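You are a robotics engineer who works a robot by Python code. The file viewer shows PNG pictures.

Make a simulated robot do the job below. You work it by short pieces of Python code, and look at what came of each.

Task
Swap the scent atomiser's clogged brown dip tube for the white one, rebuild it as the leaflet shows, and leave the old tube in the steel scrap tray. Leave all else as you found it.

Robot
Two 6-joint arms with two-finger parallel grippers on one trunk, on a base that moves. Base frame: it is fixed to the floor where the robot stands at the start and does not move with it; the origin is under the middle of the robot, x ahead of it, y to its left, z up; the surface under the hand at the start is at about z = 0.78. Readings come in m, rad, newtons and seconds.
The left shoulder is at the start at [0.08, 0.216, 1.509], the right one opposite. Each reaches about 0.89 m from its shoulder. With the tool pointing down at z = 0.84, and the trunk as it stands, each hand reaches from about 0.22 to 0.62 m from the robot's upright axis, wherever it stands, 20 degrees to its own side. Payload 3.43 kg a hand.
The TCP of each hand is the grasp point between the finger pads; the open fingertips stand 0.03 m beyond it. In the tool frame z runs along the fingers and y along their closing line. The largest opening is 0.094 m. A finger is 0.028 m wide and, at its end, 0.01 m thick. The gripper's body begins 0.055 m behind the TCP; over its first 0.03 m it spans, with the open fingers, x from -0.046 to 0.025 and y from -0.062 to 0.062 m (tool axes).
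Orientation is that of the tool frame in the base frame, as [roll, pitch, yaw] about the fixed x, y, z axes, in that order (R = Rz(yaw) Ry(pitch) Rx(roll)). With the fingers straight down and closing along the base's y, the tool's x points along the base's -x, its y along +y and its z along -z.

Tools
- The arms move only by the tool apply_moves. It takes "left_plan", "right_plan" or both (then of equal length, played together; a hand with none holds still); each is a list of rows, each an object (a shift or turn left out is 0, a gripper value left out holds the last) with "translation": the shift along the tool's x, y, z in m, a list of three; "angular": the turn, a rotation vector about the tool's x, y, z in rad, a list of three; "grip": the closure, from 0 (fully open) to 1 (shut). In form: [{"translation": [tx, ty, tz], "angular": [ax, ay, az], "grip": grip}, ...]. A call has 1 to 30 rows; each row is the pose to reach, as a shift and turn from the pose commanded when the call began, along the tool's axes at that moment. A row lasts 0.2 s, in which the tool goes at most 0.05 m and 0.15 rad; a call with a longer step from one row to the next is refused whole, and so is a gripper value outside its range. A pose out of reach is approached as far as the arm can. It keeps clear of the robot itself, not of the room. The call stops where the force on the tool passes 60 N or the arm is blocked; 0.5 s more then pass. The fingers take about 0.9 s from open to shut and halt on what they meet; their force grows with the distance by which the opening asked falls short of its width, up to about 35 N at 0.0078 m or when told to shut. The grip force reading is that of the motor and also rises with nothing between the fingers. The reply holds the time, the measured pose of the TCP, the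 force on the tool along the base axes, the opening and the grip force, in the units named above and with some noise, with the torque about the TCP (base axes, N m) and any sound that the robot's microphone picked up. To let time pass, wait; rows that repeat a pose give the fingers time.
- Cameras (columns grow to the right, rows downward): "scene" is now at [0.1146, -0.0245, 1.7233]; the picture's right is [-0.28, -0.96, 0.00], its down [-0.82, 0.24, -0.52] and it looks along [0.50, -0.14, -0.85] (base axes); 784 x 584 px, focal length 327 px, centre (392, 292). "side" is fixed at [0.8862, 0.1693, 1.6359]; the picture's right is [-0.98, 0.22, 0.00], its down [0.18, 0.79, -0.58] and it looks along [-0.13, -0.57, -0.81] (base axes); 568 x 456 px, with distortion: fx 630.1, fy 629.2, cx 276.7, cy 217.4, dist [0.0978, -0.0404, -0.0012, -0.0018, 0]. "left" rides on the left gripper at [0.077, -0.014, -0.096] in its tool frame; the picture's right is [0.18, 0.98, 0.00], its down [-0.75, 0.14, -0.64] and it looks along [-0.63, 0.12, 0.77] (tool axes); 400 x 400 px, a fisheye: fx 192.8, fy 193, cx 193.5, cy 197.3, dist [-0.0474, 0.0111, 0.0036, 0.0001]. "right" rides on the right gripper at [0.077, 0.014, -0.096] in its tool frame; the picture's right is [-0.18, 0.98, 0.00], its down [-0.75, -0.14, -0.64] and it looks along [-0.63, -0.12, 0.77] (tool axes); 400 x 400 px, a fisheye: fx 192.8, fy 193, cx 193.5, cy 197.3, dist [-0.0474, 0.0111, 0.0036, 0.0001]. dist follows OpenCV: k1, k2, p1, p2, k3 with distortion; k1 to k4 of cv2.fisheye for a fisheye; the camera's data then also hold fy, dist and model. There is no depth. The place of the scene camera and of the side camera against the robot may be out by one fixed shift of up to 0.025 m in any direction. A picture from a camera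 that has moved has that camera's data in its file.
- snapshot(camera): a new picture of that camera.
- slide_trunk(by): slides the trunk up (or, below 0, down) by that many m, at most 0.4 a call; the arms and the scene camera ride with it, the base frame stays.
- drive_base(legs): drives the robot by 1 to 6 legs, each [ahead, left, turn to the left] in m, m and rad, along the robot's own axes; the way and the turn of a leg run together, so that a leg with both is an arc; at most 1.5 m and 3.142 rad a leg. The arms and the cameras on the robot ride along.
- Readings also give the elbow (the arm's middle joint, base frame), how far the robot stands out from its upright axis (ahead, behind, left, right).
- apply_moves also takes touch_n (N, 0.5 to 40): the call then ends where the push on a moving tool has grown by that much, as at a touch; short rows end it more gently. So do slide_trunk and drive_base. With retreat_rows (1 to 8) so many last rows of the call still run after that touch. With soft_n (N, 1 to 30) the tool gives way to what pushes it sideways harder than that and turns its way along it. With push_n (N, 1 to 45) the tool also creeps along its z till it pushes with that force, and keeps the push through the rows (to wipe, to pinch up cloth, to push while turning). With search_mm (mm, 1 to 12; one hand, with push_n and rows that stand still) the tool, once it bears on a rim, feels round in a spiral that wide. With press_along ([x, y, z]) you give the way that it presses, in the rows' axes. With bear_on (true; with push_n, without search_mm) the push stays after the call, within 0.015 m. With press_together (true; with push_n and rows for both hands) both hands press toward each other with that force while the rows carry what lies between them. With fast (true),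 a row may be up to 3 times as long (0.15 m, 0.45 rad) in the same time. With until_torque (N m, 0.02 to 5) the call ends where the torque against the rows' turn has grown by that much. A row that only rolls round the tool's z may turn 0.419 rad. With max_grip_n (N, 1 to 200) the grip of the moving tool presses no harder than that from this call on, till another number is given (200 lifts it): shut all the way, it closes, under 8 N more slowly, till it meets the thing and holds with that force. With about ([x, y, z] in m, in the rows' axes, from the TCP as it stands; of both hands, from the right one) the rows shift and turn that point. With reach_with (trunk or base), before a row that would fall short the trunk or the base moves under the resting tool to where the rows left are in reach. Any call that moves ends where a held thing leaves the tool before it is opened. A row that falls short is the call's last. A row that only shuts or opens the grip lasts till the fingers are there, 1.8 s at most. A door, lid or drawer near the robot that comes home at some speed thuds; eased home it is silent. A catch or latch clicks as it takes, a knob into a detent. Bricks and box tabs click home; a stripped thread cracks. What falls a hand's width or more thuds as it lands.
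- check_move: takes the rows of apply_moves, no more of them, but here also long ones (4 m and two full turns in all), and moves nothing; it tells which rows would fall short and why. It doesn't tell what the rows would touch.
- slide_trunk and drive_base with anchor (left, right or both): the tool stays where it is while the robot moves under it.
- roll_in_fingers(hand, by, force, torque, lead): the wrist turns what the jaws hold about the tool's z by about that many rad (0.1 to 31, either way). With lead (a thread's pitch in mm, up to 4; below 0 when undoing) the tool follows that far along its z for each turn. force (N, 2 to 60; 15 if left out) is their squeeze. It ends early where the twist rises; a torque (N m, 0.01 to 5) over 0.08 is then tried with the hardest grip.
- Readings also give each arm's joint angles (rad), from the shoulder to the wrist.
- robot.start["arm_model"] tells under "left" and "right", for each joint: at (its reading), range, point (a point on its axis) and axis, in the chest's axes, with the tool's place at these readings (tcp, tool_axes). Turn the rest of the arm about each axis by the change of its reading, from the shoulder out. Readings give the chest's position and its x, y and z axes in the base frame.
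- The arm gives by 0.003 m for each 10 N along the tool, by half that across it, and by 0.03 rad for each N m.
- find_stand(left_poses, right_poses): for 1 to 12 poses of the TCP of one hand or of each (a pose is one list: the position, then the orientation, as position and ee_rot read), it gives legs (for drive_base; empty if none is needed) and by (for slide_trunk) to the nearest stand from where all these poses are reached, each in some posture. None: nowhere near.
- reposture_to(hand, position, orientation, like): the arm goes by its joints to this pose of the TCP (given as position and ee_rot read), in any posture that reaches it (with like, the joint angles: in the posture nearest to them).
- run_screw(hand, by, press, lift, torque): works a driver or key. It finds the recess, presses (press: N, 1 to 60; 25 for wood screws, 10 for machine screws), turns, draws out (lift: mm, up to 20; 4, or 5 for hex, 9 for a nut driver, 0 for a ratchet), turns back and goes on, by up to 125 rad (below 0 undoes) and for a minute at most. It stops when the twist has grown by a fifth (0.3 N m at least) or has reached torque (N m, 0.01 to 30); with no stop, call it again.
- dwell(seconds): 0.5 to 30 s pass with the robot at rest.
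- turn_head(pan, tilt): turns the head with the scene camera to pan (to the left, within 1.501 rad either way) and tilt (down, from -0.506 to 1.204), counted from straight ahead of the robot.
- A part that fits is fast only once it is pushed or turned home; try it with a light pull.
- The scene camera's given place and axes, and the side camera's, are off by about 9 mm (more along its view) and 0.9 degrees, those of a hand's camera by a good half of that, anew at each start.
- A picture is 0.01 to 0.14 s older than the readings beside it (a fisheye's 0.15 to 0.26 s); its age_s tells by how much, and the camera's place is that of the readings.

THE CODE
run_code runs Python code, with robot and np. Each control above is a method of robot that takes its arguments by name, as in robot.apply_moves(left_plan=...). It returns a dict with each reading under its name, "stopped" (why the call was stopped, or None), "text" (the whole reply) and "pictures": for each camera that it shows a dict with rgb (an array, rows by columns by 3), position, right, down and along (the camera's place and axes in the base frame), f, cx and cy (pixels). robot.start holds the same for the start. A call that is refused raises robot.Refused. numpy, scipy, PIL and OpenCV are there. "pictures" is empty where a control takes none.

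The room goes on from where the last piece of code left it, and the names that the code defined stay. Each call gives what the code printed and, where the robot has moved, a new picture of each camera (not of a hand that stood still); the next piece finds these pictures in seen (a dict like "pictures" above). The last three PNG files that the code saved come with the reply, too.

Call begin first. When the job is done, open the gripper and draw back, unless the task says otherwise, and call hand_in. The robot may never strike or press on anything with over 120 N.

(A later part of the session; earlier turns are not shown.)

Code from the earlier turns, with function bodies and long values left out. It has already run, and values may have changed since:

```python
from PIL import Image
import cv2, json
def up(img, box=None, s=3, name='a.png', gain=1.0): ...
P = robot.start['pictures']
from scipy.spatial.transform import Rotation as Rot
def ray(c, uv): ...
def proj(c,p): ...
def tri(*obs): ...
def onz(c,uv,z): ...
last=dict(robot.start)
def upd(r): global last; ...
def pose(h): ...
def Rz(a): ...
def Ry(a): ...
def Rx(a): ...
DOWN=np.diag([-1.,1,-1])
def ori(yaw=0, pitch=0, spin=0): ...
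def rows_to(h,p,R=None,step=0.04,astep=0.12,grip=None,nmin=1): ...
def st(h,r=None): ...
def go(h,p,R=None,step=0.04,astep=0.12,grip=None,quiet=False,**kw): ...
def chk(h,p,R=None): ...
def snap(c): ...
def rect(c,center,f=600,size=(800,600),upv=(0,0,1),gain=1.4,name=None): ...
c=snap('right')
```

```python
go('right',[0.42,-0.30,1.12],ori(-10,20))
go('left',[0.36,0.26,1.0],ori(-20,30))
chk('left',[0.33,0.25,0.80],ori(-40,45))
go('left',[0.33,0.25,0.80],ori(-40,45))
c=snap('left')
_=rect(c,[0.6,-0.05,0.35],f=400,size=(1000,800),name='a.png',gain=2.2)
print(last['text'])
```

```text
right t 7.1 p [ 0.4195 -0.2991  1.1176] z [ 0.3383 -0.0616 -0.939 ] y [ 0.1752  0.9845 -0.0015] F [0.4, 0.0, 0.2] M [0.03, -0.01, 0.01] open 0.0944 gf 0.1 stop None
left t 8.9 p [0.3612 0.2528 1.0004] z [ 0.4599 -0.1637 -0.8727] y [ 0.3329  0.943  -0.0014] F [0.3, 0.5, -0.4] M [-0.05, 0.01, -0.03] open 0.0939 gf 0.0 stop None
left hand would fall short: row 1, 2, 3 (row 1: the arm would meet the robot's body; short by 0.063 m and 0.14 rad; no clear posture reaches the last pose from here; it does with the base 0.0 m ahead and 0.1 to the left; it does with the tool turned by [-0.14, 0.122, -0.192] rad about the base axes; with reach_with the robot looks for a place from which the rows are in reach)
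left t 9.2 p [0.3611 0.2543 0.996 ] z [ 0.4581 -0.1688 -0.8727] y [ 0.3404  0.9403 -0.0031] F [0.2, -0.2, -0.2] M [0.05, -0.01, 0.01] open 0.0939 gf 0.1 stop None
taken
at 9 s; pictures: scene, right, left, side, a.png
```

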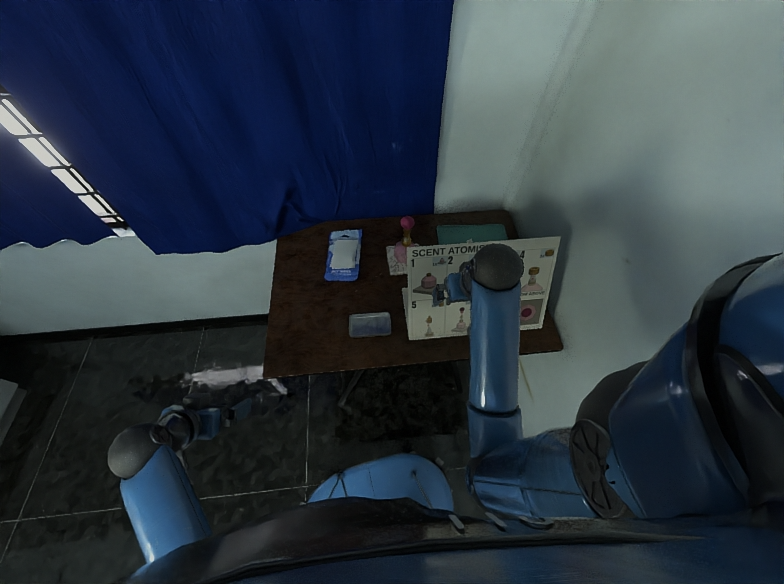

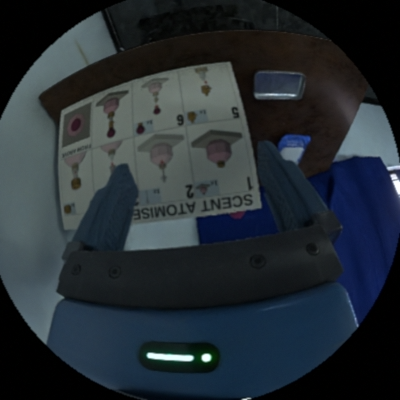

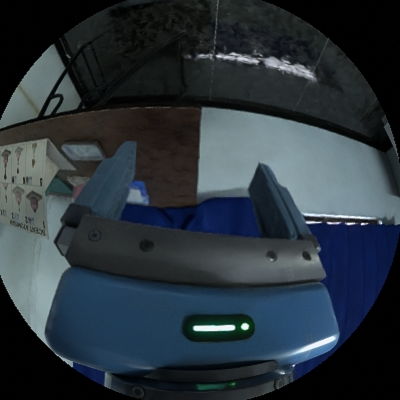

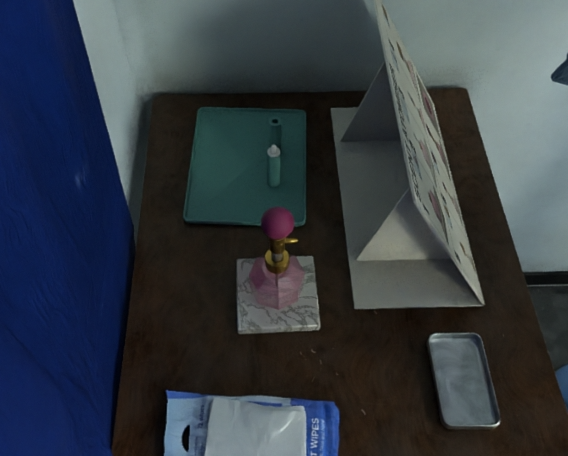

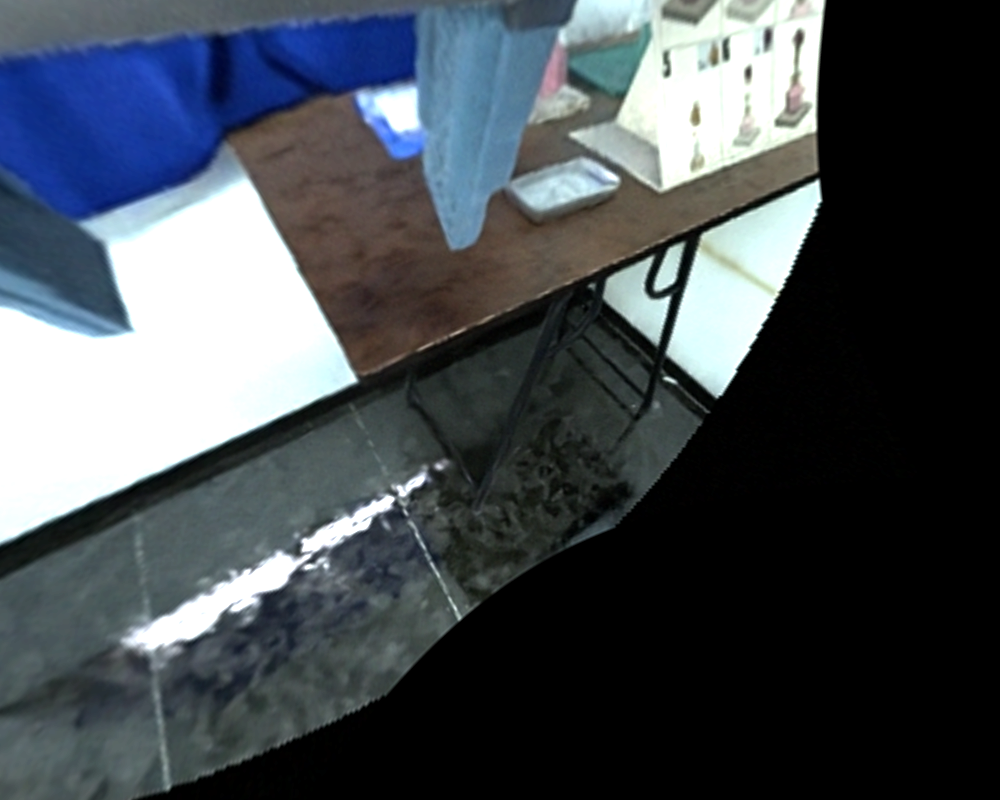

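```python
TY=-12.6
TR=Rz(TY)
def T(p): return TR.T@np.array(p,float)     # base -> table axes (u,v,z)
def B(q): return TR@np.array(q,float)
rc=rect(c,[0.6,-0.05,0.35],f=400,size=(1000,800),gain=2.2)
C1=seen['scene']
for n,uv,z in [('legL',(477,505),0),('legR',(638,417),0),('legLback',(412,405),0),('cornerFL',(360,375),.78),('cornerBL',(227,135),.78),('wallcorner',(600,315),0),('wallR',(705,413),0),('wallB',(0,575),0)]:
    print(n,T(onz(rc,uv,z)))
for n,uv,z in [('legL',(341,404),0),('FL',(263,378),.78),('FR',(563,350),.78),('BL',(277,238),.78),('BR',(512,210),.78),('base',(400,453),.25),('base',(400,453),.15),('wall',(527,513),0),('wall',(487,380),0),('leafTL',(407,247),1.03),('leafTR',(561,236),1.03)]:
    print(n,T(onz(C1,uv,z)))
print(tri((C1,(561,236)),(seen['right'],(65,229))),tri((C1,(407,247)),(seen['right'],(261,208))))
print(T(tri((C1,(561,236)),(seen['right'],(65,229)))[0]),T(tri((C1,(407,247)),(seen['right'],(261,208)))[0]))
up(C1['rgb'],(250,330,570,530),3,'a.png',3)
print({k:v for k,v in last.items() if k not in('arm_model','text')})
```

```text
legL [0.5417 0.1861 0.    ]
legR [ 0.5343 -0.3749  0.    ]
legLback [0.9297 0.2065 0.    ]
cornerFL [0.421  0.3214 0.78  ]
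cornerBL [0.9546 0.3386 0.78  ]
wallcorner [ 0.9474 -0.5573  0.    ]
wallR [ 0.4398 -0.5637  0.    ]
wallB [0.9782 1.2695 0.    ]
legL [0.5101 0.238  0.    ]
FL [0.4197 0.3591 0.78  ]
FR [ 0.4508 -0.5415  0.78  ]
BL [0.9523 0.3826 0.78  ]
BR [ 1.0417 -0.5345  0.78  ]
base [ 0.2452 -0.0392  0.25  ]
base [ 0.2539 -0.042   0.15  ]
wall [-0.0028 -0.5831  0.    ]
wall [ 0.5864 -0.5324  0.    ]
leafTL [ 0.6775 -0.0737  1.03  ]
leafTR [ 0.6903 -0.503   1.03  ]
(array([ 0.5355, -0.6189,  1.0589]), array([0.01, 0.01])) (array([ 0.6557, -0.2332,  1.0257]), array([0.0125, 0.0125]))
[ 0.6576 -0.4871  1.0589] [ 0.6908 -0.0846  1.0257]
{'stopped': None, 't': 9.2, 'left_position': [0.3611, 0.2543, 0.996], 'left_ee_rot': [-3.138, 0.51, 2.796], 'left_wrist_force': [0.2, -0.2, -0.2], 'left_moment': [0.05, -0.01, 0.01], 'left_opening': 0.0939, 'left_grasp_force': 0.1, 'left_joint angles': [0.363, -0.433, 0.0, 2.155, 0.335, -1.332, -0.724], 'left_elbow': [-0.0313, 0.1729, 1.1641], 'right_position': [0.4198, -0.2987, 1.1177], 'right_ee_rot': [-3.138, 0.351, 2.968], 'right_wrist_force': [1.1, 0.5, -0.1], 'right_moment': [-0.02, -0.03, -0.02], 'right_opening': 0.0944, 'right_grasp_force': 0.3, 'right_joint angles': [0.255, -0.087, 0.0, 2.323, 0.026, -1.887, -0.066], 'right_elbow': [0.0831, -0.2177, 1.144], 'trunk travel left (down, up)': [-0.84, 0.0], 'robot x, y, heading': [0.0025, 0.0003, 0.002], 'stands out': [0.451, 0.332, 0.343, 0.362], 'chest position': [0.0018, 0.0011, 1.5082], 'chest axes': [[1.0, 0.0, -0.0003], [0.0, 1.0, -0.0002], [0.0003, 0.0002, 1.0]], 'head pan, tilt': [-0.281, 1.025], 'pictures': {'scene': {'position': array([ 0.1146, -0.0245,  1.7233]), 'right': array([-0.2775, -0.9607,  0.    ]), 'down': array([-0.8211,  0.2372, -0.5192]), 'along': array([ 0.4989, -0.1441, -0.8546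]), 'f': 326.8, 'cx': 392.0, 'cy': 292.0, 'age_s': 0.045, 'rgb': array([[[ 14,  21,  50],
        [ 16,  24,  56],
        [ 12,  23,  55],
        ...,
        [120, 134, 128],
        [113, 119, 119],
        [ 90,  85,  92]],

       [[  9,  18,  51],
        [ 13,  23,  58],
        [ 14,  25,  61],
        ...,
        [133, 153, 146],
        [150, 168, 161],
        [130, 140, 136]],

       [[ 12,  23,  57],
        [ 13,  25,  62],
        [ 12,  23,  62],
        ...,
        [110, 132, 127],
        [121, 142, 135],
        [130, 148, 139]],

       ...,

       [[ 16,  33,  53],
        [ 16,  32,  52],
        [ 14,  30,  50],
        ...,
        [ 17,  35,  53],
        [ 14,  35,  52],
        [ 20,  43,  61]],

       [[ 16,  33,  49],
        [ 17,  33,  50],
        [ 14,  30,  48],
        ...,
        [ 17,  36,  52],
        [ 12,  34,  50],
        [ 20,  44,  59]],

       [[ 18,  33,  46],
        [ 11,  26,  40],
        [  7,  22,  38],
        ...,
        [ 14,  32,  48],
        [ 15,  37,  51],
        [ 29,  55,  66]]], shape=(584, 784, 3), dtype=uint8)}, 'right': {'position': array([ 0.3733, -0.4591,  1.1652]), 'right': array([0.1853, 0.9827, 0.0012]), 'down': array([ 0.7537, -0.1429,  0.6415]), 'along': array([ 0.6306, -0.1179, -0.7671]), 'f': 192.8, 'cx': 193.5, 'cy': 197.3, 'fy': 193.0, 'dist': array([-0.0474,  0.0111,  0.0036,  0.0001]), 'model': 'fisheye', 'age_s': 0.164, 'rgb': array([[[0, 0, 0],
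        [0, 0, 0],
        [0, 0, 0],
        ...,
        [0, 0, 0],
        [1, 1, 1],
        [0, 0, 0]],

       [[0, 0, 0],
        [0, 0, 0],
        [0, 1, 0],
        ...,
        [0, 0, 0],
        [0, 0, 0],
        [1, 0, 1]],

       [[0, 0, 0],
        [0, 0, 0],
        [0, 0, 0],
        ...,
        [0, 0, 0],
        [0, 0, 0],
        [0, 0, 0]],

       ...,

       [[0, 0, 0],
        [0, 0, 0],
        [0, 0, 0],
        ...,
        [0, 1, 0],
        [0, 0, 0],
        [0, 0, 0]],

       [[0, 0, 1],
        [0, 0, 0],
        [0, 0, 0],
        ...,
        [0, 0, 0],
        [1, 0, 0],
        [1, 1, 0]],

       [[0, 0, 0],
        [1, 1, 1],
        [0, 0, 0],
        ...,
        [1, 0, 0],
        [0, 0, 0],
        [1, 0, 0]]], shape=(400, 400, 3), dtype=uint8)}, 'left': {'position': array([0.4236, 0.0367, 1.1192]), 'right': array([-0.1832,  0.9831,  0.0005]), 'down': array([0.7533, 0.1401, 0.6427]), 'along': array([ 0.6317,  0.1181, -0.7662]), 'f': 192.8, 'cx': 193.5, 'cy': 197.3, 'fy': 193.0, 'dist': array([-0.0474,  0.0111,  0.0036,  0.0001]), 'model': 'fisheye', 'age_s': 0.237, 'rgb': array([[[0, 1, 1],
        [0, 0, 0],
        [1, 1, 1],
        ...,
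        [0, 1, 1],
        [0, 1, 1],
        [1, 1, 1]],

       [[0, 1, 1],
        [0, 1, 1],
        [0, 0, 0],
        ...,
        [0, 0, 0],
        [0, 1, 1],
        [1, 2, 1]],

       [[0, 0, 0],
        [0, 0, 0],
        [1, 0, 0],
        ...,
        [0, 1, 0],
        [0, 0, 0],
        [0, 0, 0]],

       ...,

       [[0, 0, 1],
        [0, 0, 0],
        [1, 1, 1],
        ...,
        [0, 0, 1],
        [0, 0, 0],
        [0, 0, 0]],

       [[0, 0, 1],
        [0, 0, 0],
        [1, 2, 2],
        ...,
        [1, 0, 1],
        [1, 0, 1],
        [0, 0, 0]],

       [[0, 0, 0],
        [0, 1, 0],
        [0, 1, 1],
        ...,
        [1, 0, 1],
        [1, 0, 1],
        [0, 0, 0]]], shape=(400, 400, 3), dtype=uint8)}, 'side': {'position': array([0.8862, 0.1693, 1.6359]), 'right': array([-0.9757,  0.2192,  0.    ]), 'down': array([ 0.1783,  0.7934, -0.582 ]), 'along': array([-0.1276, -0.5678, -0.8132]), 'f': 630.1, 'cx': 276.7, 'cy': 217.4, 'fy': 629.2, 'dist': array([ 0.0978, -0.0404, -0.0012, -0.0018,  0.    ]), 'model': 'radial', 'age_s': 0.114, 'rgb': array([[[ 12,  29,  78],
        [ 13,  31,  78],
        [ 12,  29,  77],
        ...,
        [144, 159, 159],
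        [145, 160, 160],
        [145, 161, 161]],

       [[ 13,  30,  78],
        [ 12,  30,  78],
        [ 13,  31,  78],
        ...,
        [144, 160, 158],
        [145, 161, 160],
        [144, 161, 160]],

       [[ 13,  30,  78],
        [ 13,  31,  79],
        [ 13,  30,  78],
        ...,
        [145, 162, 160],
        [144, 161, 159],
        [145, 162, 160]],

       ...,

       [[ 17,  34,  87],
        [ 18,  35,  88],
        [ 19,  36,  89],
        ...,
        [ 31,  24,  18],
        [ 30,  23,  17],
        [ 32,  24,  19]],

       [[ 19,  38,  91],
        [ 17,  35,  89],
        [ 18,  35,  89],
        ...,
        [ 30,  23,  17],
        [ 30,  24,  18],
        [ 30,  23,  18]],

       [[ 16,  37,  91],
        [ 16,  35,  90],
        [ 17,  35,  89],
        ...,
        [ 31,  24,  18],
        [ 31,  24,  19],
        [ 29,  22,  19]]], shape=(456, 568, 3), dtype=uint8)}}, "right joints allow a turn about the tool's z of": [2.967, -2.793], 'taken': '', 'left hand out of reach, approached as far as the arm can': "row 1 (row 1: the arm would meet the robot's body; short by 0.03 m and 0.07 rad)", "left joints allow a turn about the tool's z of": [2.269, -3.665]}
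at 9 s; pictures: a.png
```

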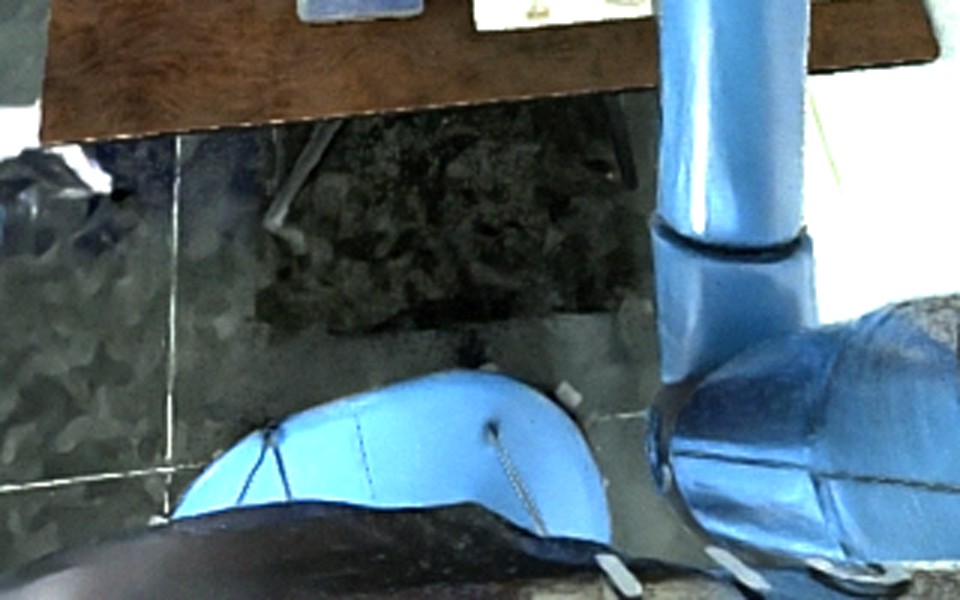

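```python
last.pop('pictures',None)
def topview(c,z,u0,u1,v0,v1,res=0.002,gain=2.0,grid=0.1,frame=None):
    us=np.arange(u1,u0,-res);vs=np.arange(v1,v0,-res)
    V,U=np.meshgrid(vs,us)
    pts=np.stack([U.ravel(),V.ravel(),np.full(U.size,z)],1)@(TR if frame is None else frame).T
    uv=proj(c,pts).reshape(U.shape+(2,)).astype(np.float32)
    im=cv2.remap(c['rgb'],uv[...,0],uv[...,1],cv2.INTER_CUBIC)
    im=np.ascontiguousarray(np.clip(im*float(gain),0,255).astype(np.uint8))
    if grid:
        for u in np.arange(np.ceil(u0/grid),u1/grid)*grid:
            y=int(round((u1-u)/res));cv2.line(im,(0,y),(im.shape[1],y),(255,255,0),1);cv2.putText(im,'%.3f'%u,(2,y-2),0,0.4,(255,0,0),1)
        for v in np.arange(np.ceil(v0/grid),v1/grid)*grid:
            x=int(round((v1-v)/res));cv2.line(im,(x,0),(x,im.shape[0]),(255,255,0),1);cv2.putText(im,'%.3f'%v,(x+2,12),0,0.4,(255,0,0),1)
    return im
ims=[topview(cc,0.15,-0.1,0.7,-0.6,0.5,frame=np.eye(3)) for cc in (C1,P['left'],P['right'])]
ims.append(topview(C1,0.0,-0.1,0.7,-0.6,0.5,gain=4))
Image.fromarray(np.vstack([np.hstack(ims[:2]),np.hstack(ims[2:])])).save('a.png')
def eul(R): return Rot.from_matrix(R).as_euler('xyz').tolist()
def ps(q,R): return B(q).tolist()+eul(R)
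r=robot.find_stand(right_poses=[ps([0.82,-0.098,0.87],ori(TY)),ps([0.82,-0.098,1.05],ori(TY)),ps([0.83,-0.316,0.87],ori(TY)),ps([0.83,-0.316,1.0],ori(TY))])
print(r['text'])
```

```text
legs: [[0.225, -0.225, 0.0], [0.0, 0.0, 0.524]]
by: 0.0
at 9 s; pictures: scene, side, a.png
```

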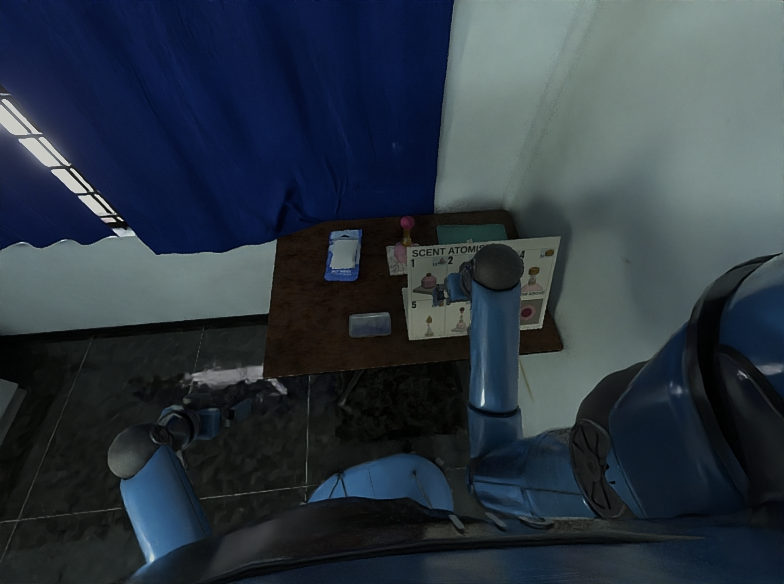

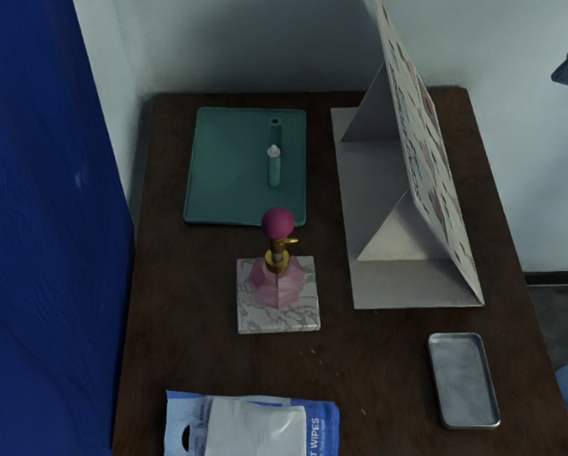

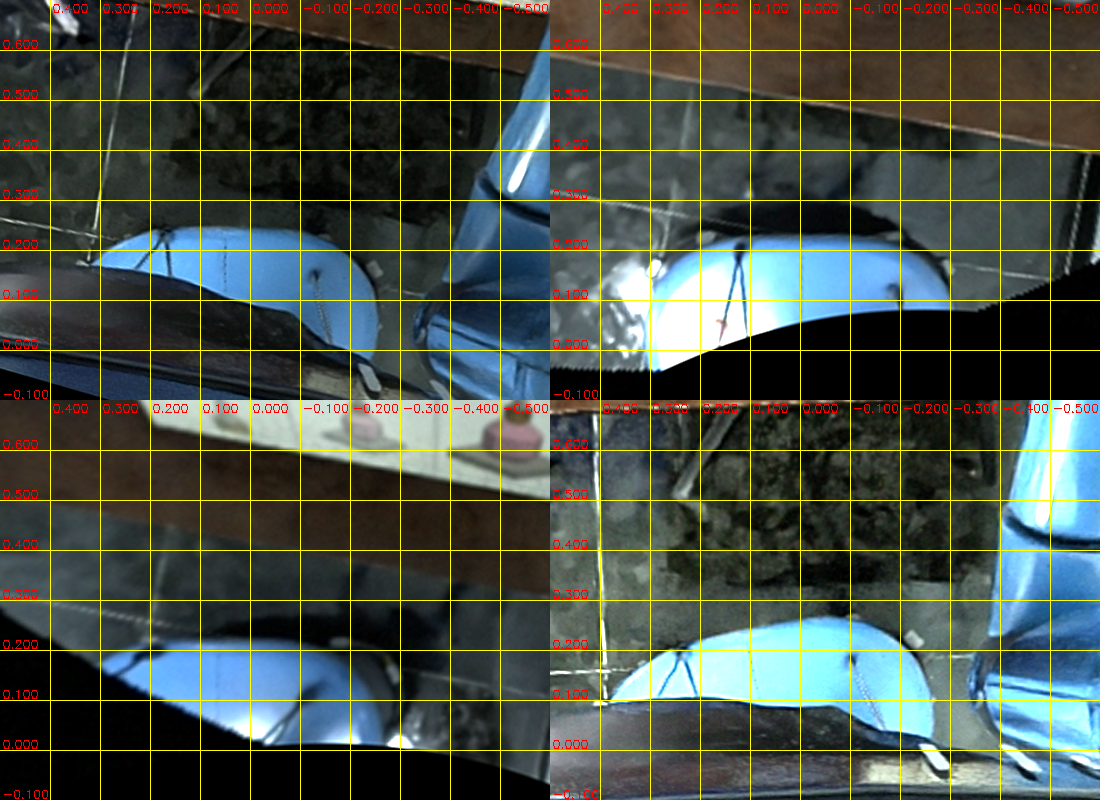

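```python
from scipy.optimize import least_squares
AM=robot.start['arm_model']
def fk(h,q):
    m=AM[h];R=np.eye(3);t=np.zeros(3);pts=[]
    for i in range(7):
        a=np.array(m['axis'][i]);p=np.array(m['point'][i])
        pts.append(R@p+t)
        if np.linalg.norm(a)<0.5: continue
        Ri=Rot.from_rotvec(a/np.linalg.norm(a)*(q[i]-m['at'][i])).as_matrix()
        t=R@(p-Ri@p)+t;R=R@Ri
    return R@np.array(m['tcp'])+t, R@np.array(m['tool_axes']).T, np.array(pts)
def ik(h,p,R,q0=None,chest=None):
    if chest is None: chest=(np.array(last['chest position']),np.array(last['chest axes']).T)
    cp,cR=chest
    pl=cR.T@(np.array(p)-cp);Rl=cR.T@R
    rg=np.array(AM[h]['range']);idx=[0,1,3,4,5,6]
    q=np.array(last[h+'_joint angles'] if q0 is None else q0,float)
    def f(x):
        qq=q.copy();qq[idx]=x;a,b,_=fk(h,qq)
        return np.r_[a-pl,0.3*Rot.from_matrix(b.T@Rl).as_rotvec()]
    s=least_squares(f,np.clip(q[idx],rg[idx,0]+1e-4,rg[idx,1]-1e-4),bounds=(rg[idx,0],rg[idx,1]))
    q[idx]=s.x
    return q,np.linalg.norm(s.fun),fk(h,q)[2]@cR.T+cp
def segd(a,b,c,d):
    s=np.linspace(0,1,60)[:,None];A=a+(b-a)*s;C=c+(d-c)*s
    return np.min(np.linalg.norm(A[:,None]-C[None],axis=2))
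LT0=B([0.685,-0.08,1.035]);LT1=B([0.685,-0.51,1.035])
def clear(pts):
    w=pts[5];d=pts[4]-w;d/=np.linalg.norm(d)
    return segd(w,w+0.34*d,LT0,LT1)
for dz in (0,-0.05,-0.1):
    ch=(B([0.27,-0.06,1.5085+dz]),TR)
    print('dz',dz)
    for h,q in [('right',[0.82,-0.098,0.86]),('right',[0.82,-0.098,1.0]),('right',[0.82,-0.098,1.08]),('right',[0.82,-0.098,1.15]),('right',[0.83,-0.316,0.86]),('right',[0.83,-0.316,1.0]),('right',[0.82,-0.26,0.81]),('left',[0.82,-0.098,0.86]),('left',[0.82,-0.098,1.08]),('left',[0.68,0.1,0.81]),('left',[0.57,0.04,0.83])]:
        qq,e,pts=ik(h,B(q),ori(TY),q0=AM[h]['at'],chest=ch)
        print(h,q,'err %.4f'%e,np.round(qq,2),'clear %.3f'%clear(pts))
```

```text
dz 0
right [0.82, -0.098, 0.86] err 0.0000 [-0.36  0.56  0.    0.62  0.   -1.18  0.36] clear 0.082
right [0.82, -0.098, 1.0] err 0.0000 [-0.36  0.43  0.    1.3   0.   -1.72  0.36] clear 0.146
right [0.82, -0.098, 1.08] err 0.0000 [-0.36  0.46  0.    1.49  0.   -1.95  0.36] clear 0.176
right [0.82, -0.098, 1.15] err 0.0348 [-0.36  0.51  0.    1.56  0.   -2.01  0.36] clear 0.186
right [0.83, -0.316, 0.86] err 0.0000 [ 0.08  0.45  0.    0.8  -0.   -1.25 -0.08] clear 0.074
right [0.83, -0.316, 1.0] err 0.0000 [ 0.08  0.36  0.    1.39 -0.   -1.76 -0.08] clear 0.140
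right [0.82, -0.26, 0.81] err 0.0000 [-0.03  0.59  0.    0.37 -0.   -0.96  0.03] clear 0.061
left [0.82, -0.098, 0.86] err 0.0094 [-0.49  0.77  0.    0.22  0.   -0.98  0.49] clear 0.106
left [0.82, -0.098, 1.08] err 0.0000 [-0.49  0.55  0.    1.34  0.   -1.89  0.49] clear 0.203
left [0.68, 0.1, 0.81] err 0.0000 [-0.17  0.02  0.    1.24 -0.   -1.26  0.17] clear 0.181
left [0.57, 0.04, 0.83] err 0.0000 [-0.48 -0.24  0.    1.57  0.   -1.33  0.48] clear 0.166
dz -0.05
right [0.82, -0.098, 0.86] err 0.0000 [-0.36  0.46  0.    0.95  0.   -1.41  0.36] clear 0.052
right [0.82, -0.098, 1.0] err 0.0000 [-0.36  0.44  0.    1.43  0.   -1.87  0.36] clear 0.119
right [0.82, -0.098, 1.08] err 0.0212 [-0.36  0.5   0.    1.55  0.   -2.01  0.36] clear 0.140
right [0.82, -0.098, 1.15] err 0.0679 [-0.36  0.55  0.    1.58  0.   -2.01  0.36] clear 0.147
right [0.83, -0.316, 0.86] err 0.0000 [ 0.08  0.39  0.    1.08 -0.   -1.46 -0.08] clear 0.046
right [0.83, -0.316, 1.0] err 0.0000 [ 0.08  0.38  0.    1.52 -0.   -1.9  -0.08] clear 0.113
right [0.82, -0.26, 0.81] err 0.0000 [-0.03  0.4   0.    0.88 -0.   -1.29  0.03] clear 0.019
left [0.82, -0.098, 0.86] err 0.0000 [-0.49  0.61  0.    0.71  0.   -1.31  0.49] clear 0.078
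left [0.82, -0.098, 1.08] err 0.0050 [-0.49  0.59  0.    1.42  0.   -2.01  0.49] clear 0.174
left [0.68, 0.1, 0.81] err 0.0000 [-0.17 -0.03  0.    1.46 -0.   -1.43  0.17] clear 0.181
left [0.57, 0.04, 0.83] err 0.0000 [-0.48 -0.28  0.    1.76  0.   -1.48  0.48] clear 0.166
dz -0.1
right [0.82, -0.098, 0.86] err 0.0000 [-0.36  0.43  0.    1.17  0.   -1.59  0.36] clear 0.027
right [0.82, -0.098, 1.0] err 0.0004 [-0.36  0.48  0.    1.53  0.   -2.01  0.36] clear 0.092
right [0.82, -0.098, 1.08] err 0.0548 [-0.36  0.54  0.    1.58  0.   -2.01  0.36] clear 0.103
right [0.82, -0.098, 1.15] err 0.0996 [-0.36  0.61  0.    1.59  0.   -2.01  0.36] clear 0.110
right [0.83, -0.316, 0.86] err 0.0000 [ 0.08  0.36  0.    1.27 -0.   -1.63 -0.08] clear 0.021
right [0.83, -0.316, 1.0] err 0.0093 [ 0.08  0.42  0.    1.61 -0.   -2.01 -0.08] clear 0.083
right [0.82, -0.26, 0.81] err 0.0000 [-0.03  0.35  0.    1.14 -0.   -1.48  0.03] clear 0.008
left [0.82, -0.098, 0.86] err 0.0000 [-0.49  0.54  0.    0.98  0.   -1.52  0.49] clear 0.060
left [0.82, -0.098, 1.08] err 0.0378 [-0.49  0.64  0.    1.42  0.   -2.01  0.49] clear 0.141
left [0.68, 0.1, 0.81] err 0.0000 [-0.17 -0.06  0.    1.65 -0.   -1.59  0.17] clear 0.181
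left [0.57, 0.04, 0.83] err 0.0000 [-0.48 -0.3   0.    1.93  0.   -1.64  0.48] clear 0.166
at 9 s; pictures: none, as the robot has not moved
```

```python
go('left',[0.42,0.26,1.08],ori(-10,30))
go('right',[0.44,-0.26,1.17],ori(-5,35))
r=upd(robot.drive_base(legs=[[0,0,np.radians(TY)-0.002],[0.20,-0.03,0]]));print(r['text'])
```

```text
left t 10.2 p [0.422  0.259  1.0819] z [ 0.4984 -0.0848 -0.8628] y [0.1714 0.9852 0.0022] F [0.3, 0.1, -0.5] M [0.0, 0.02, -0.01] open 0.0939 gf 0.1 stop None
right t 11.3 p [ 0.4399 -0.2618  1.171 ] z [ 0.5716 -0.049  -0.8191] y [0.0861 0.9963 0.0005] F [0.1, 0.3, 0.3] M [-0.03, 0.0, 0.0] open 0.0944 gf 0.0 stop None
t: 14.4
left_position: [0.651, 0.0895, 1.0808]
left_ee_rot: [3.139, 0.53, 2.747]
left_wrist_force: [-0.1, -0.1, 0.5]
left_moment: [0.01, -0.04, 0.02]
left_opening: 0.0939
left_grasp_force: 0.0
left_joint angles: [0.253, -0.248, 0.0, 2.286, 0.209, -1.548, -0.379]
left_elbow: [0.2558, 0.1169, 1.1484]
right_position: [0.5554, -0.4214, 1.1709]
right_ee_rot: [-3.141, 0.609, 2.834]
right_wrist_force: [0.0, 1.4, 0.1]
right_moment: [-0.01, -0.01, 0.0]
right_opening: 0.0944
right_grasp_force: 0.1
right_joint angles: [0.143, -0.127, 0.0, 2.466, 0.033, -1.73, -0.04]
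right_elbow: [0.2078, -0.2975, 1.1428]
trunk travel left (down, up): [-0.84, 0.0]
robot x, y, heading: [0.1843, -0.0733, -0.221]
stands out: [0.471, 0.372, 0.362, 0.364]
chest position: [0.1821, -0.0716, 1.5081]
chest axes: [[0.9761, -0.2175, 0.0015], [0.2175, 0.9761, -0.0004], [-0.0013, 0.0007, 1.0]]
head pan, tilt: [-0.281, 1.025]
at 14 s; pictures: scene, right, left, side
```

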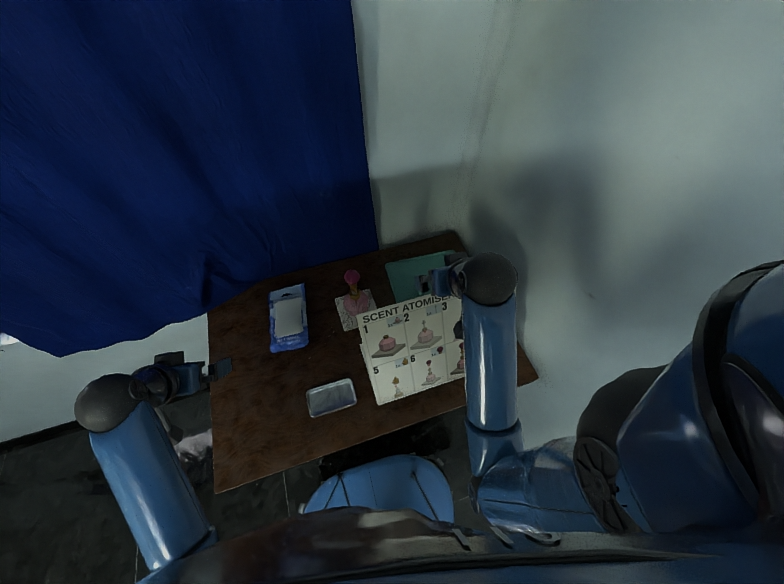

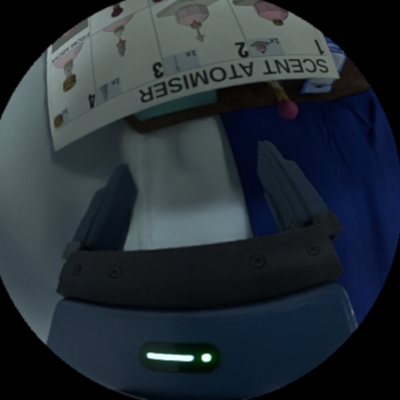

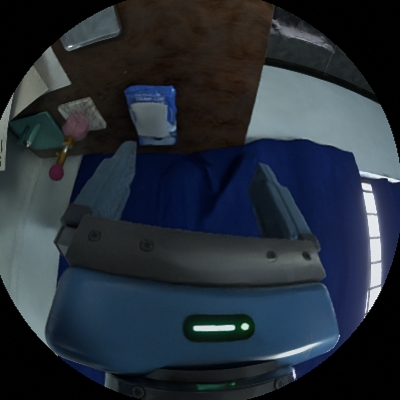

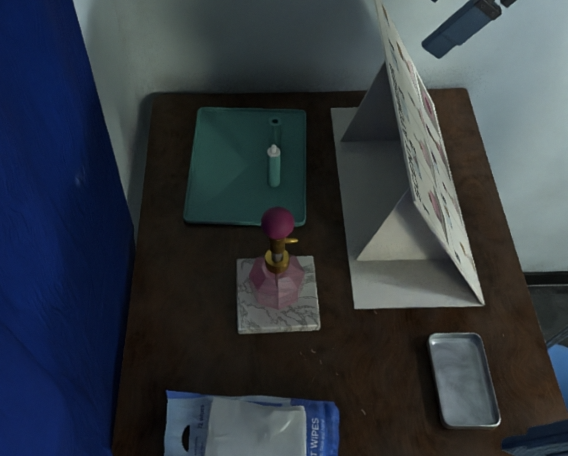

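```python
r=upd(robot.drive_base(legs=[[0.06,0,0]]));print(r['stopped'],r['robot x, y, heading'],T(r['chest position']))
def stT(h):
    p,R=pose(h); print(h,'T',T(p),'z',T(R[:,2]),'x',T(R[:,0]),'F',T(last[h+'_wrist_force']),'open',last[h+'_opening'],'gf',last[h+'_grasp_force'],'q',last[h+'_joint angles'],last['stopped'])
stT('left');stT('right')
for q,R in [([0.74,0.02,1.0],ori(TY-55,50)),([0.75,0.0,0.98],ori(TY-55,55)),([0.72,0.02,1.0],ori(TY-50,45))]:
    qq,e,pts=ik('left',B(q),R);print(np.round(qq,2),e,T(pts[5]),T(pts[3]),clear(pts), T(B(q)+R@[0.077,-0.014,-0.096]))
    chk('left',B(q),R)
```

```text
stopped in leg 1: the robot was blocked (the scanner: something stands in the base's way); the commanded pose is now the measured one [0.2313, -0.0842, -0.218] [ 0.2448 -0.0296  1.5082]
left T [0.666  0.2288 1.0813] z [ 0.4966 -0.085  -0.8638] x [-0.8507  0.1501 -0.5038] F [-0.8129 -0.4891 -0.6   ] open 0.0939 gf 0.0 q [0.253, -0.248, 0.0, 2.286, 0.209, -1.548, -0.379] stopped in leg 1: the robot was blocked (the scanner: something stands in the base's way); the commanded pose is now the measured one
right T [ 0.6841 -0.2899  1.1702] z [ 0.5699 -0.0495 -0.8202] x [-0.8171  0.0718 -0.572 ] F [-0.3249 -0.38   -0.6   ] open 0.0944 gf 0.1 q [0.143, -0.127, 0.0, 2.466, 0.033, -1.73, -0.04] stopped in leg 1: the robot was blocked (the scanner: something stands in the base's way); the commanded pose is now the measured one
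[-0.12 -0.08  0.    1.73  0.7  -1.1  -0.99] 5.728669087026777e-09 [0.65   0.1487 1.1318] [0.3327 0.1852 1.1442] 0.2507597716253766 [0.658  0.1128 1.0027]
every row is in reach
[-0.15 -0.06  0.    1.6   0.82 -0.95 -1.1 ] 2.1089486660390836e-12 [0.6538 0.1376 1.0976] [0.3409 0.1837 1.1445] 0.22855687858910792 [0.6681 0.0926 0.972 ]
every row is in reach
[-0.18 -0.14  0.    1.82  0.53 -1.1  -0.79] 2.561999918883355e-11 [0.6269 0.1311 1.145 ] [0.3124 0.1884 1.1443] 0.2449953810235889 [0.6306 0.1047 1.0134]
every row is in reach
at 18 s; pictures: scene, right, left, side
```

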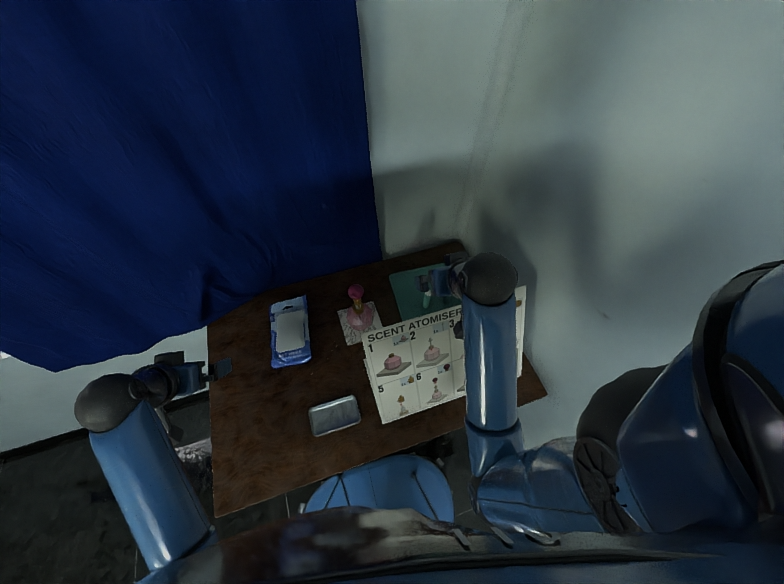

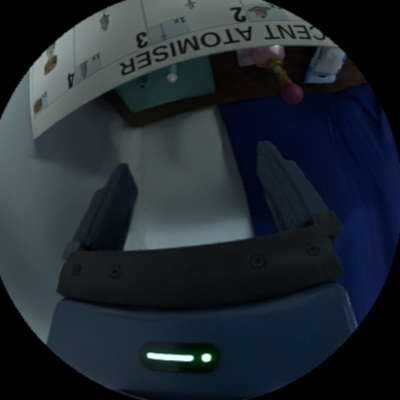

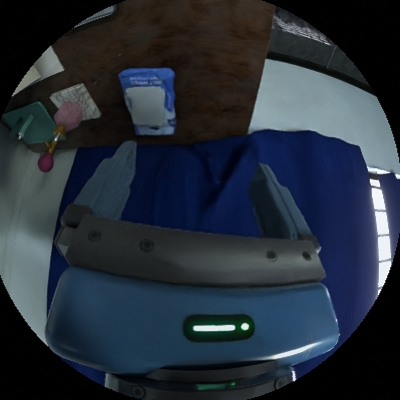

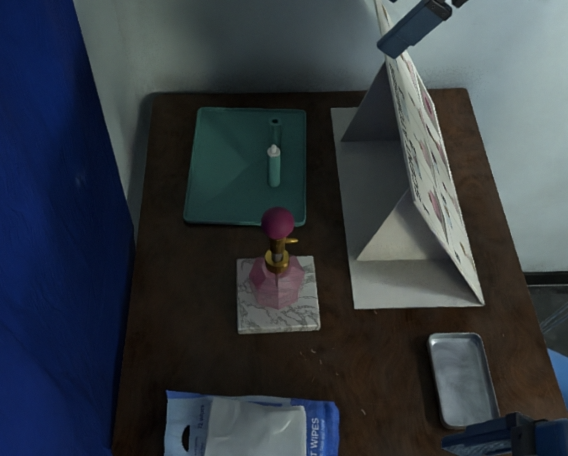

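```python
views=[]
def goT(h,q,R=None,**kw):
    kw.setdefault('quiet',True)
    r=go(h,B(q),R,**kw); stT(h); return r
goT('left',[0.73,0.04,1.02],ori(TY-50,45))
c=snap('left');views.append(c)
goT('left',[0.76,-0.01,0.99],ori(TY-55,55))
c=snap('left');views.append(c)
_=rect(c,B([0.82,-0.098,0.90]),f=900,size=(700,1000),name='a.png',gain=1.3)
```

```text
left T [0.7314 0.0407 1.0192] z [ 0.4548 -0.5392 -0.7088] x [-0.4534  0.5448 -0.7054] F [-0.5534  0.1837 -0.3   ] open 0.0939 gf 0.0 q [-0.106, -0.115, 0.0, 1.866, 0.555, -1.187, -0.829] None
left T [ 0.7612 -0.0099  0.9912] z [ 0.4701 -0.6688 -0.576 ] x [-0.3333  0.4697 -0.8175] F [ 0.1837  0.5534 -0.7   ] open 0.0939 gf 0.2 q [-0.171, -0.028, 0.0, 1.602, 0.784, -0.956, -1.042] None
at 21 s; pictures: scene, left, side, a.png
```

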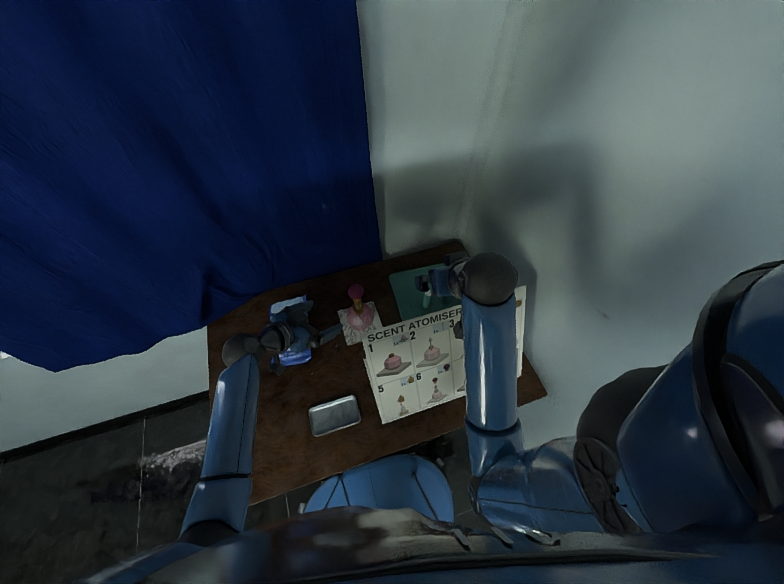

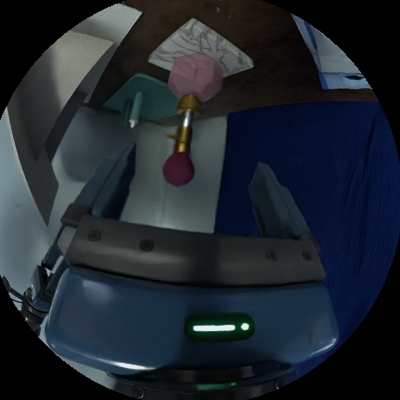

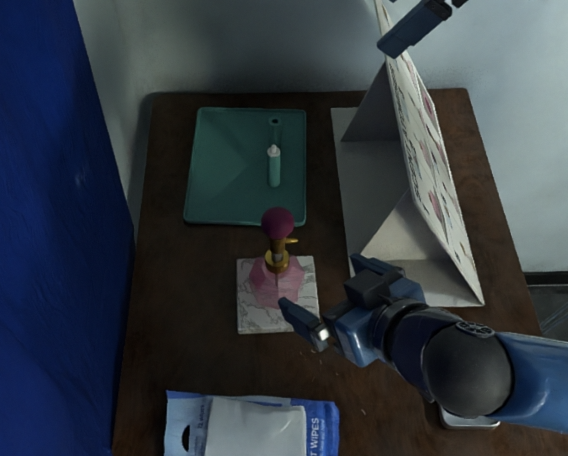

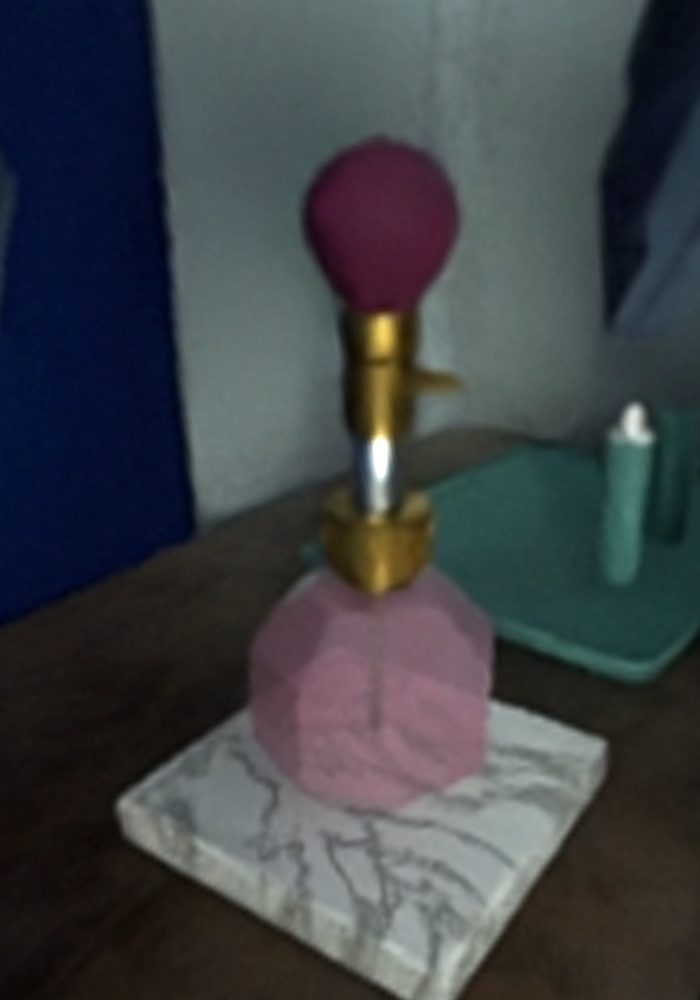

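```python
def pinkmask(rgb):
    hsv=cv2.cvtColor(rgb,cv2.COLOR_RGB2HSV).astype(int)
    return ((hsv[...,0]>150)&(hsv[...,0]<178)&(hsv[...,1]>130)&(hsv[...,2]>25)).astype(np.uint8)
def tag(c,h):
    c=dict(c);c['tcp'],c['R']=pose(h);c['hand']=h;return c
LV=[]
LV.append(tag(snap('left'),'left'))
for q,R in [([0.80,0.0,0.99],ori(TY-75,45)),([0.78,-0.03,0.96],ori(TY-60,55))]:
    qq,e,pts=ik('left',B(q),R);print(np.round(qq,2),e,clear(pts))
    if e<1e-3:
        goT('left',q,R);LV.append(tag(snap('left'),'left'))
ims=[rect(c,B([0.82,-0.098,0.91]),f=3.9*1000*np.linalg.norm(c['position']-B([0.82,-0.098,0.91])),size=(450,1000),gain=1.3) for c in LV]
Image.fromarray(np.hstack([i['rgb'] for i in ims])).save('a.png')
```

```text
[-0.11  0.24  0.    1.35  0.75 -1.33 -1.29] 2.4400120319846803e-14 0.24751141310590383
left T [ 0.7973 -0.0012  0.9893] z [ 0.1819 -0.6867 -0.7038] x [-0.1797  0.6805 -0.7104] F [-0.163  0.271  0.2  ] open 0.0939 gf 0.1 q [-0.105, 0.23, 0.0, 1.36, 0.752, -1.328, -1.295] None
[-0.19  0.08  0.    1.38  0.88 -0.93 -1.21] 1.1394126796902851e-10 0.20037072961416658
left T [ 0.781  -0.0296  0.9582] z [ 0.4103 -0.709  -0.5735] x [-0.287   0.4965 -0.8192] F [-0.651   0.1619 -0.5   ] open 0.0939 gf 0.1 q [-0.187, 0.08, 0.0, 1.375, 0.883, -0.93, -1.215] None
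at 23 s; pictures: scene, left, side, a.png
```

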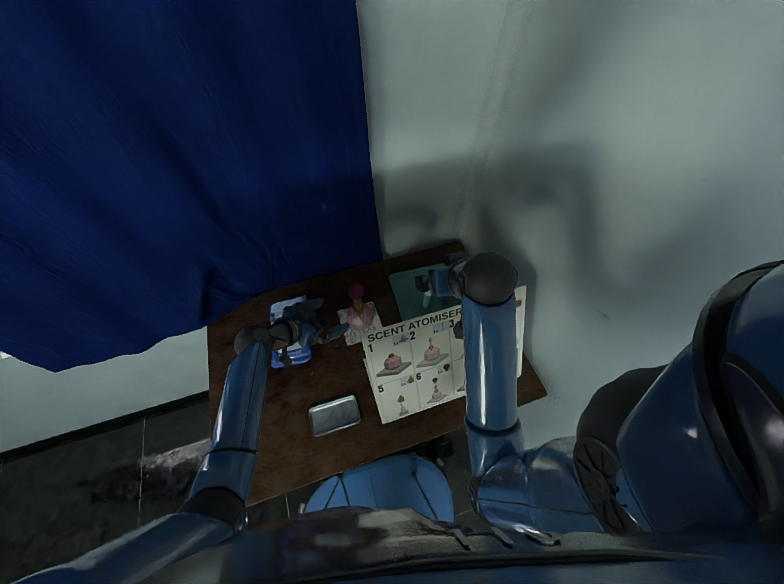

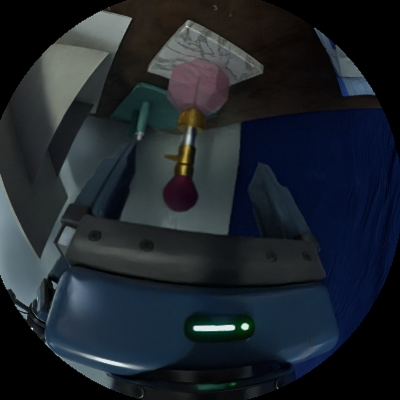

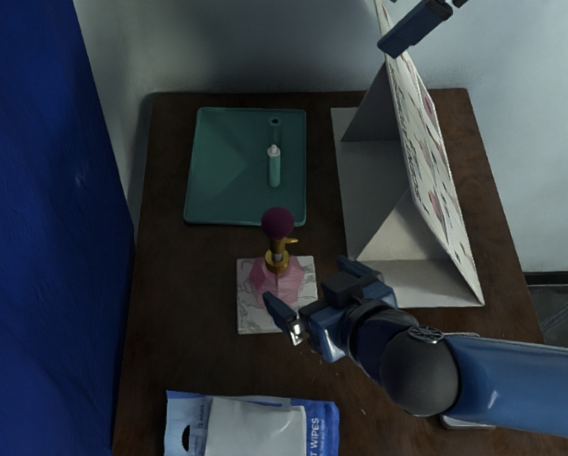

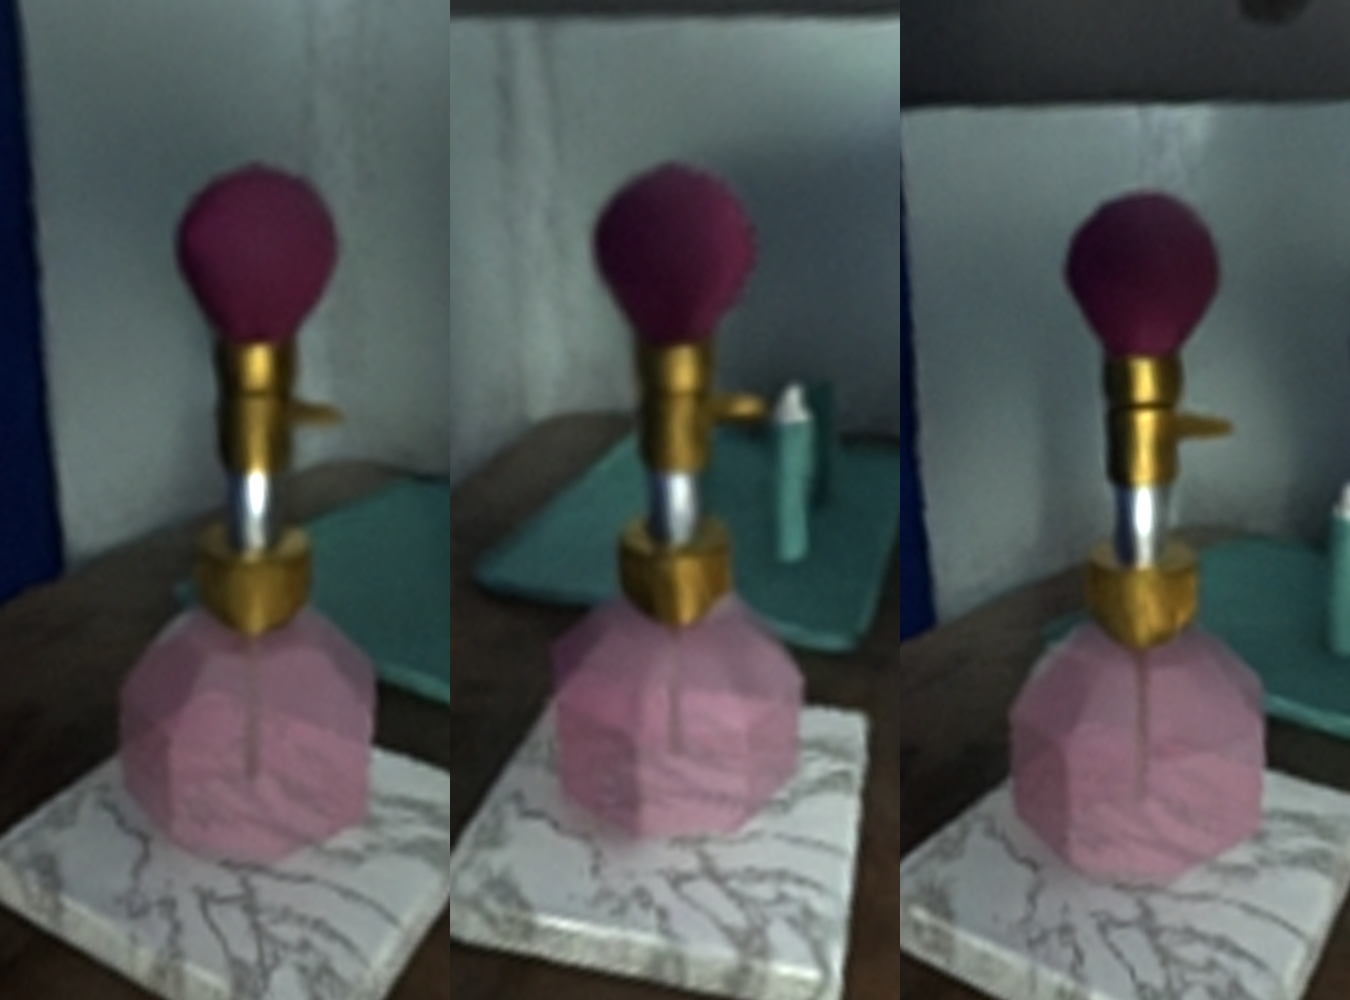

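```python
def mpose(h,n=4):
    ps_=[];Rs=[]
    for i in range(n):
        r=upd(robot.snapshot(camera='side')) if False else None
    return pose(h)
def look(h,settle=True):
    if settle: upd(robot.dwell(seconds=0.5))
    p1,R1=pose(h)
    c=tag(snap(h),h)
    c['tcp']=(c['tcp']+p1)/2
    c['R']=Rot.from_matrix([c['R'],R1]).mean().as_matrix()
    return c
LV=[look('left')]
goT('left',[0.76,-0.01,0.99],ori(TY-55,55));LV.append(look('left'))
goT('left',[0.78,0.02,1.0],ori(TY-75,40));LV.append(look('left'))
goT('left',[0.72,0.06,1.02],ori(TY-50,35));LV.append(look('left'))
goT('left',[0.68,0.12,1.0],ori(TY-45,40));LV.append(look('left'))
r=robot.snapshot(camera='right');print(r['text'],[k for k in r]);
for q,R in [([0.80,-0.2,1.12],ori(TY,10)),([0.82,-0.098,1.07],ori(TY,0)),([0.82,-0.098,1.07],ori(TY+90,0)),([0.82,-0.098,1.07],ori(TY-90,0))]:
    qq,e,pts=ik('right',B(q),R);print(np.round(qq,2),e,clear(pts))
```

```text
left T [ 0.7617 -0.0112  0.9898] z [ 0.4707 -0.6684 -0.576 ] x [-0.3295  0.4724 -0.8175] F [ 0.7922 -0.3353  0.2   ] open 0.0939 gf 0.0 q [-0.171, -0.028, 0.0, 1.6, 0.787, -0.958, -1.051] None
left T [0.7796 0.0218 1.0009] z [ 0.1647 -0.6228 -0.7648] x [-0.1938  0.7399 -0.6442] F [0.8117 1.4111 0.    ] open 0.0939 gf 0.1 q [-0.087, 0.182, 0.0, 1.504, 0.656, -1.44, -1.232] None
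left T [0.7195 0.059  1.0203] z [ 0.3693 -0.4433 -0.8168] x [-0.5256  0.6252 -0.577 ] F [ 0.2388 -0.1516 -0.3   ] open 0.0939 gf 0.0 q [-0.11, -0.091, 0.0, 1.915, 0.421, -1.374, -0.75] None
left T [0.68   0.1206 0.9997] z [ 0.4525 -0.451  -0.7693] x [-0.5444  0.5436 -0.6388] F [-0.1734 -0.1412 -0.8   ] open 0.0939 gf 0.1 q [0.103, -0.257, 0.0, 1.972, 0.541, -1.276, -0.929] None
taken ['stopped', 'text', 'taken', 'pictures']
[-0.1   0.34  0.    1.81 -0.02 -1.98  0.1 ] 7.903479946784459e-09 0.19542379049903189
[-0.29  0.5   0.    1.41  0.   -1.9   0.29] 4.730087544139937e-12 0.17978748774630596
[-0.29  0.5   0.    1.41  0.   -1.9  -1.28] 1.9544172013958088e-12 0.17977813477343194
[-0.29  0.5   0.    1.41  0.   -1.9   1.86] 2.7064005142681065e-13 0.17977920156428817
at 31 s; pictures: scene, left, side
```

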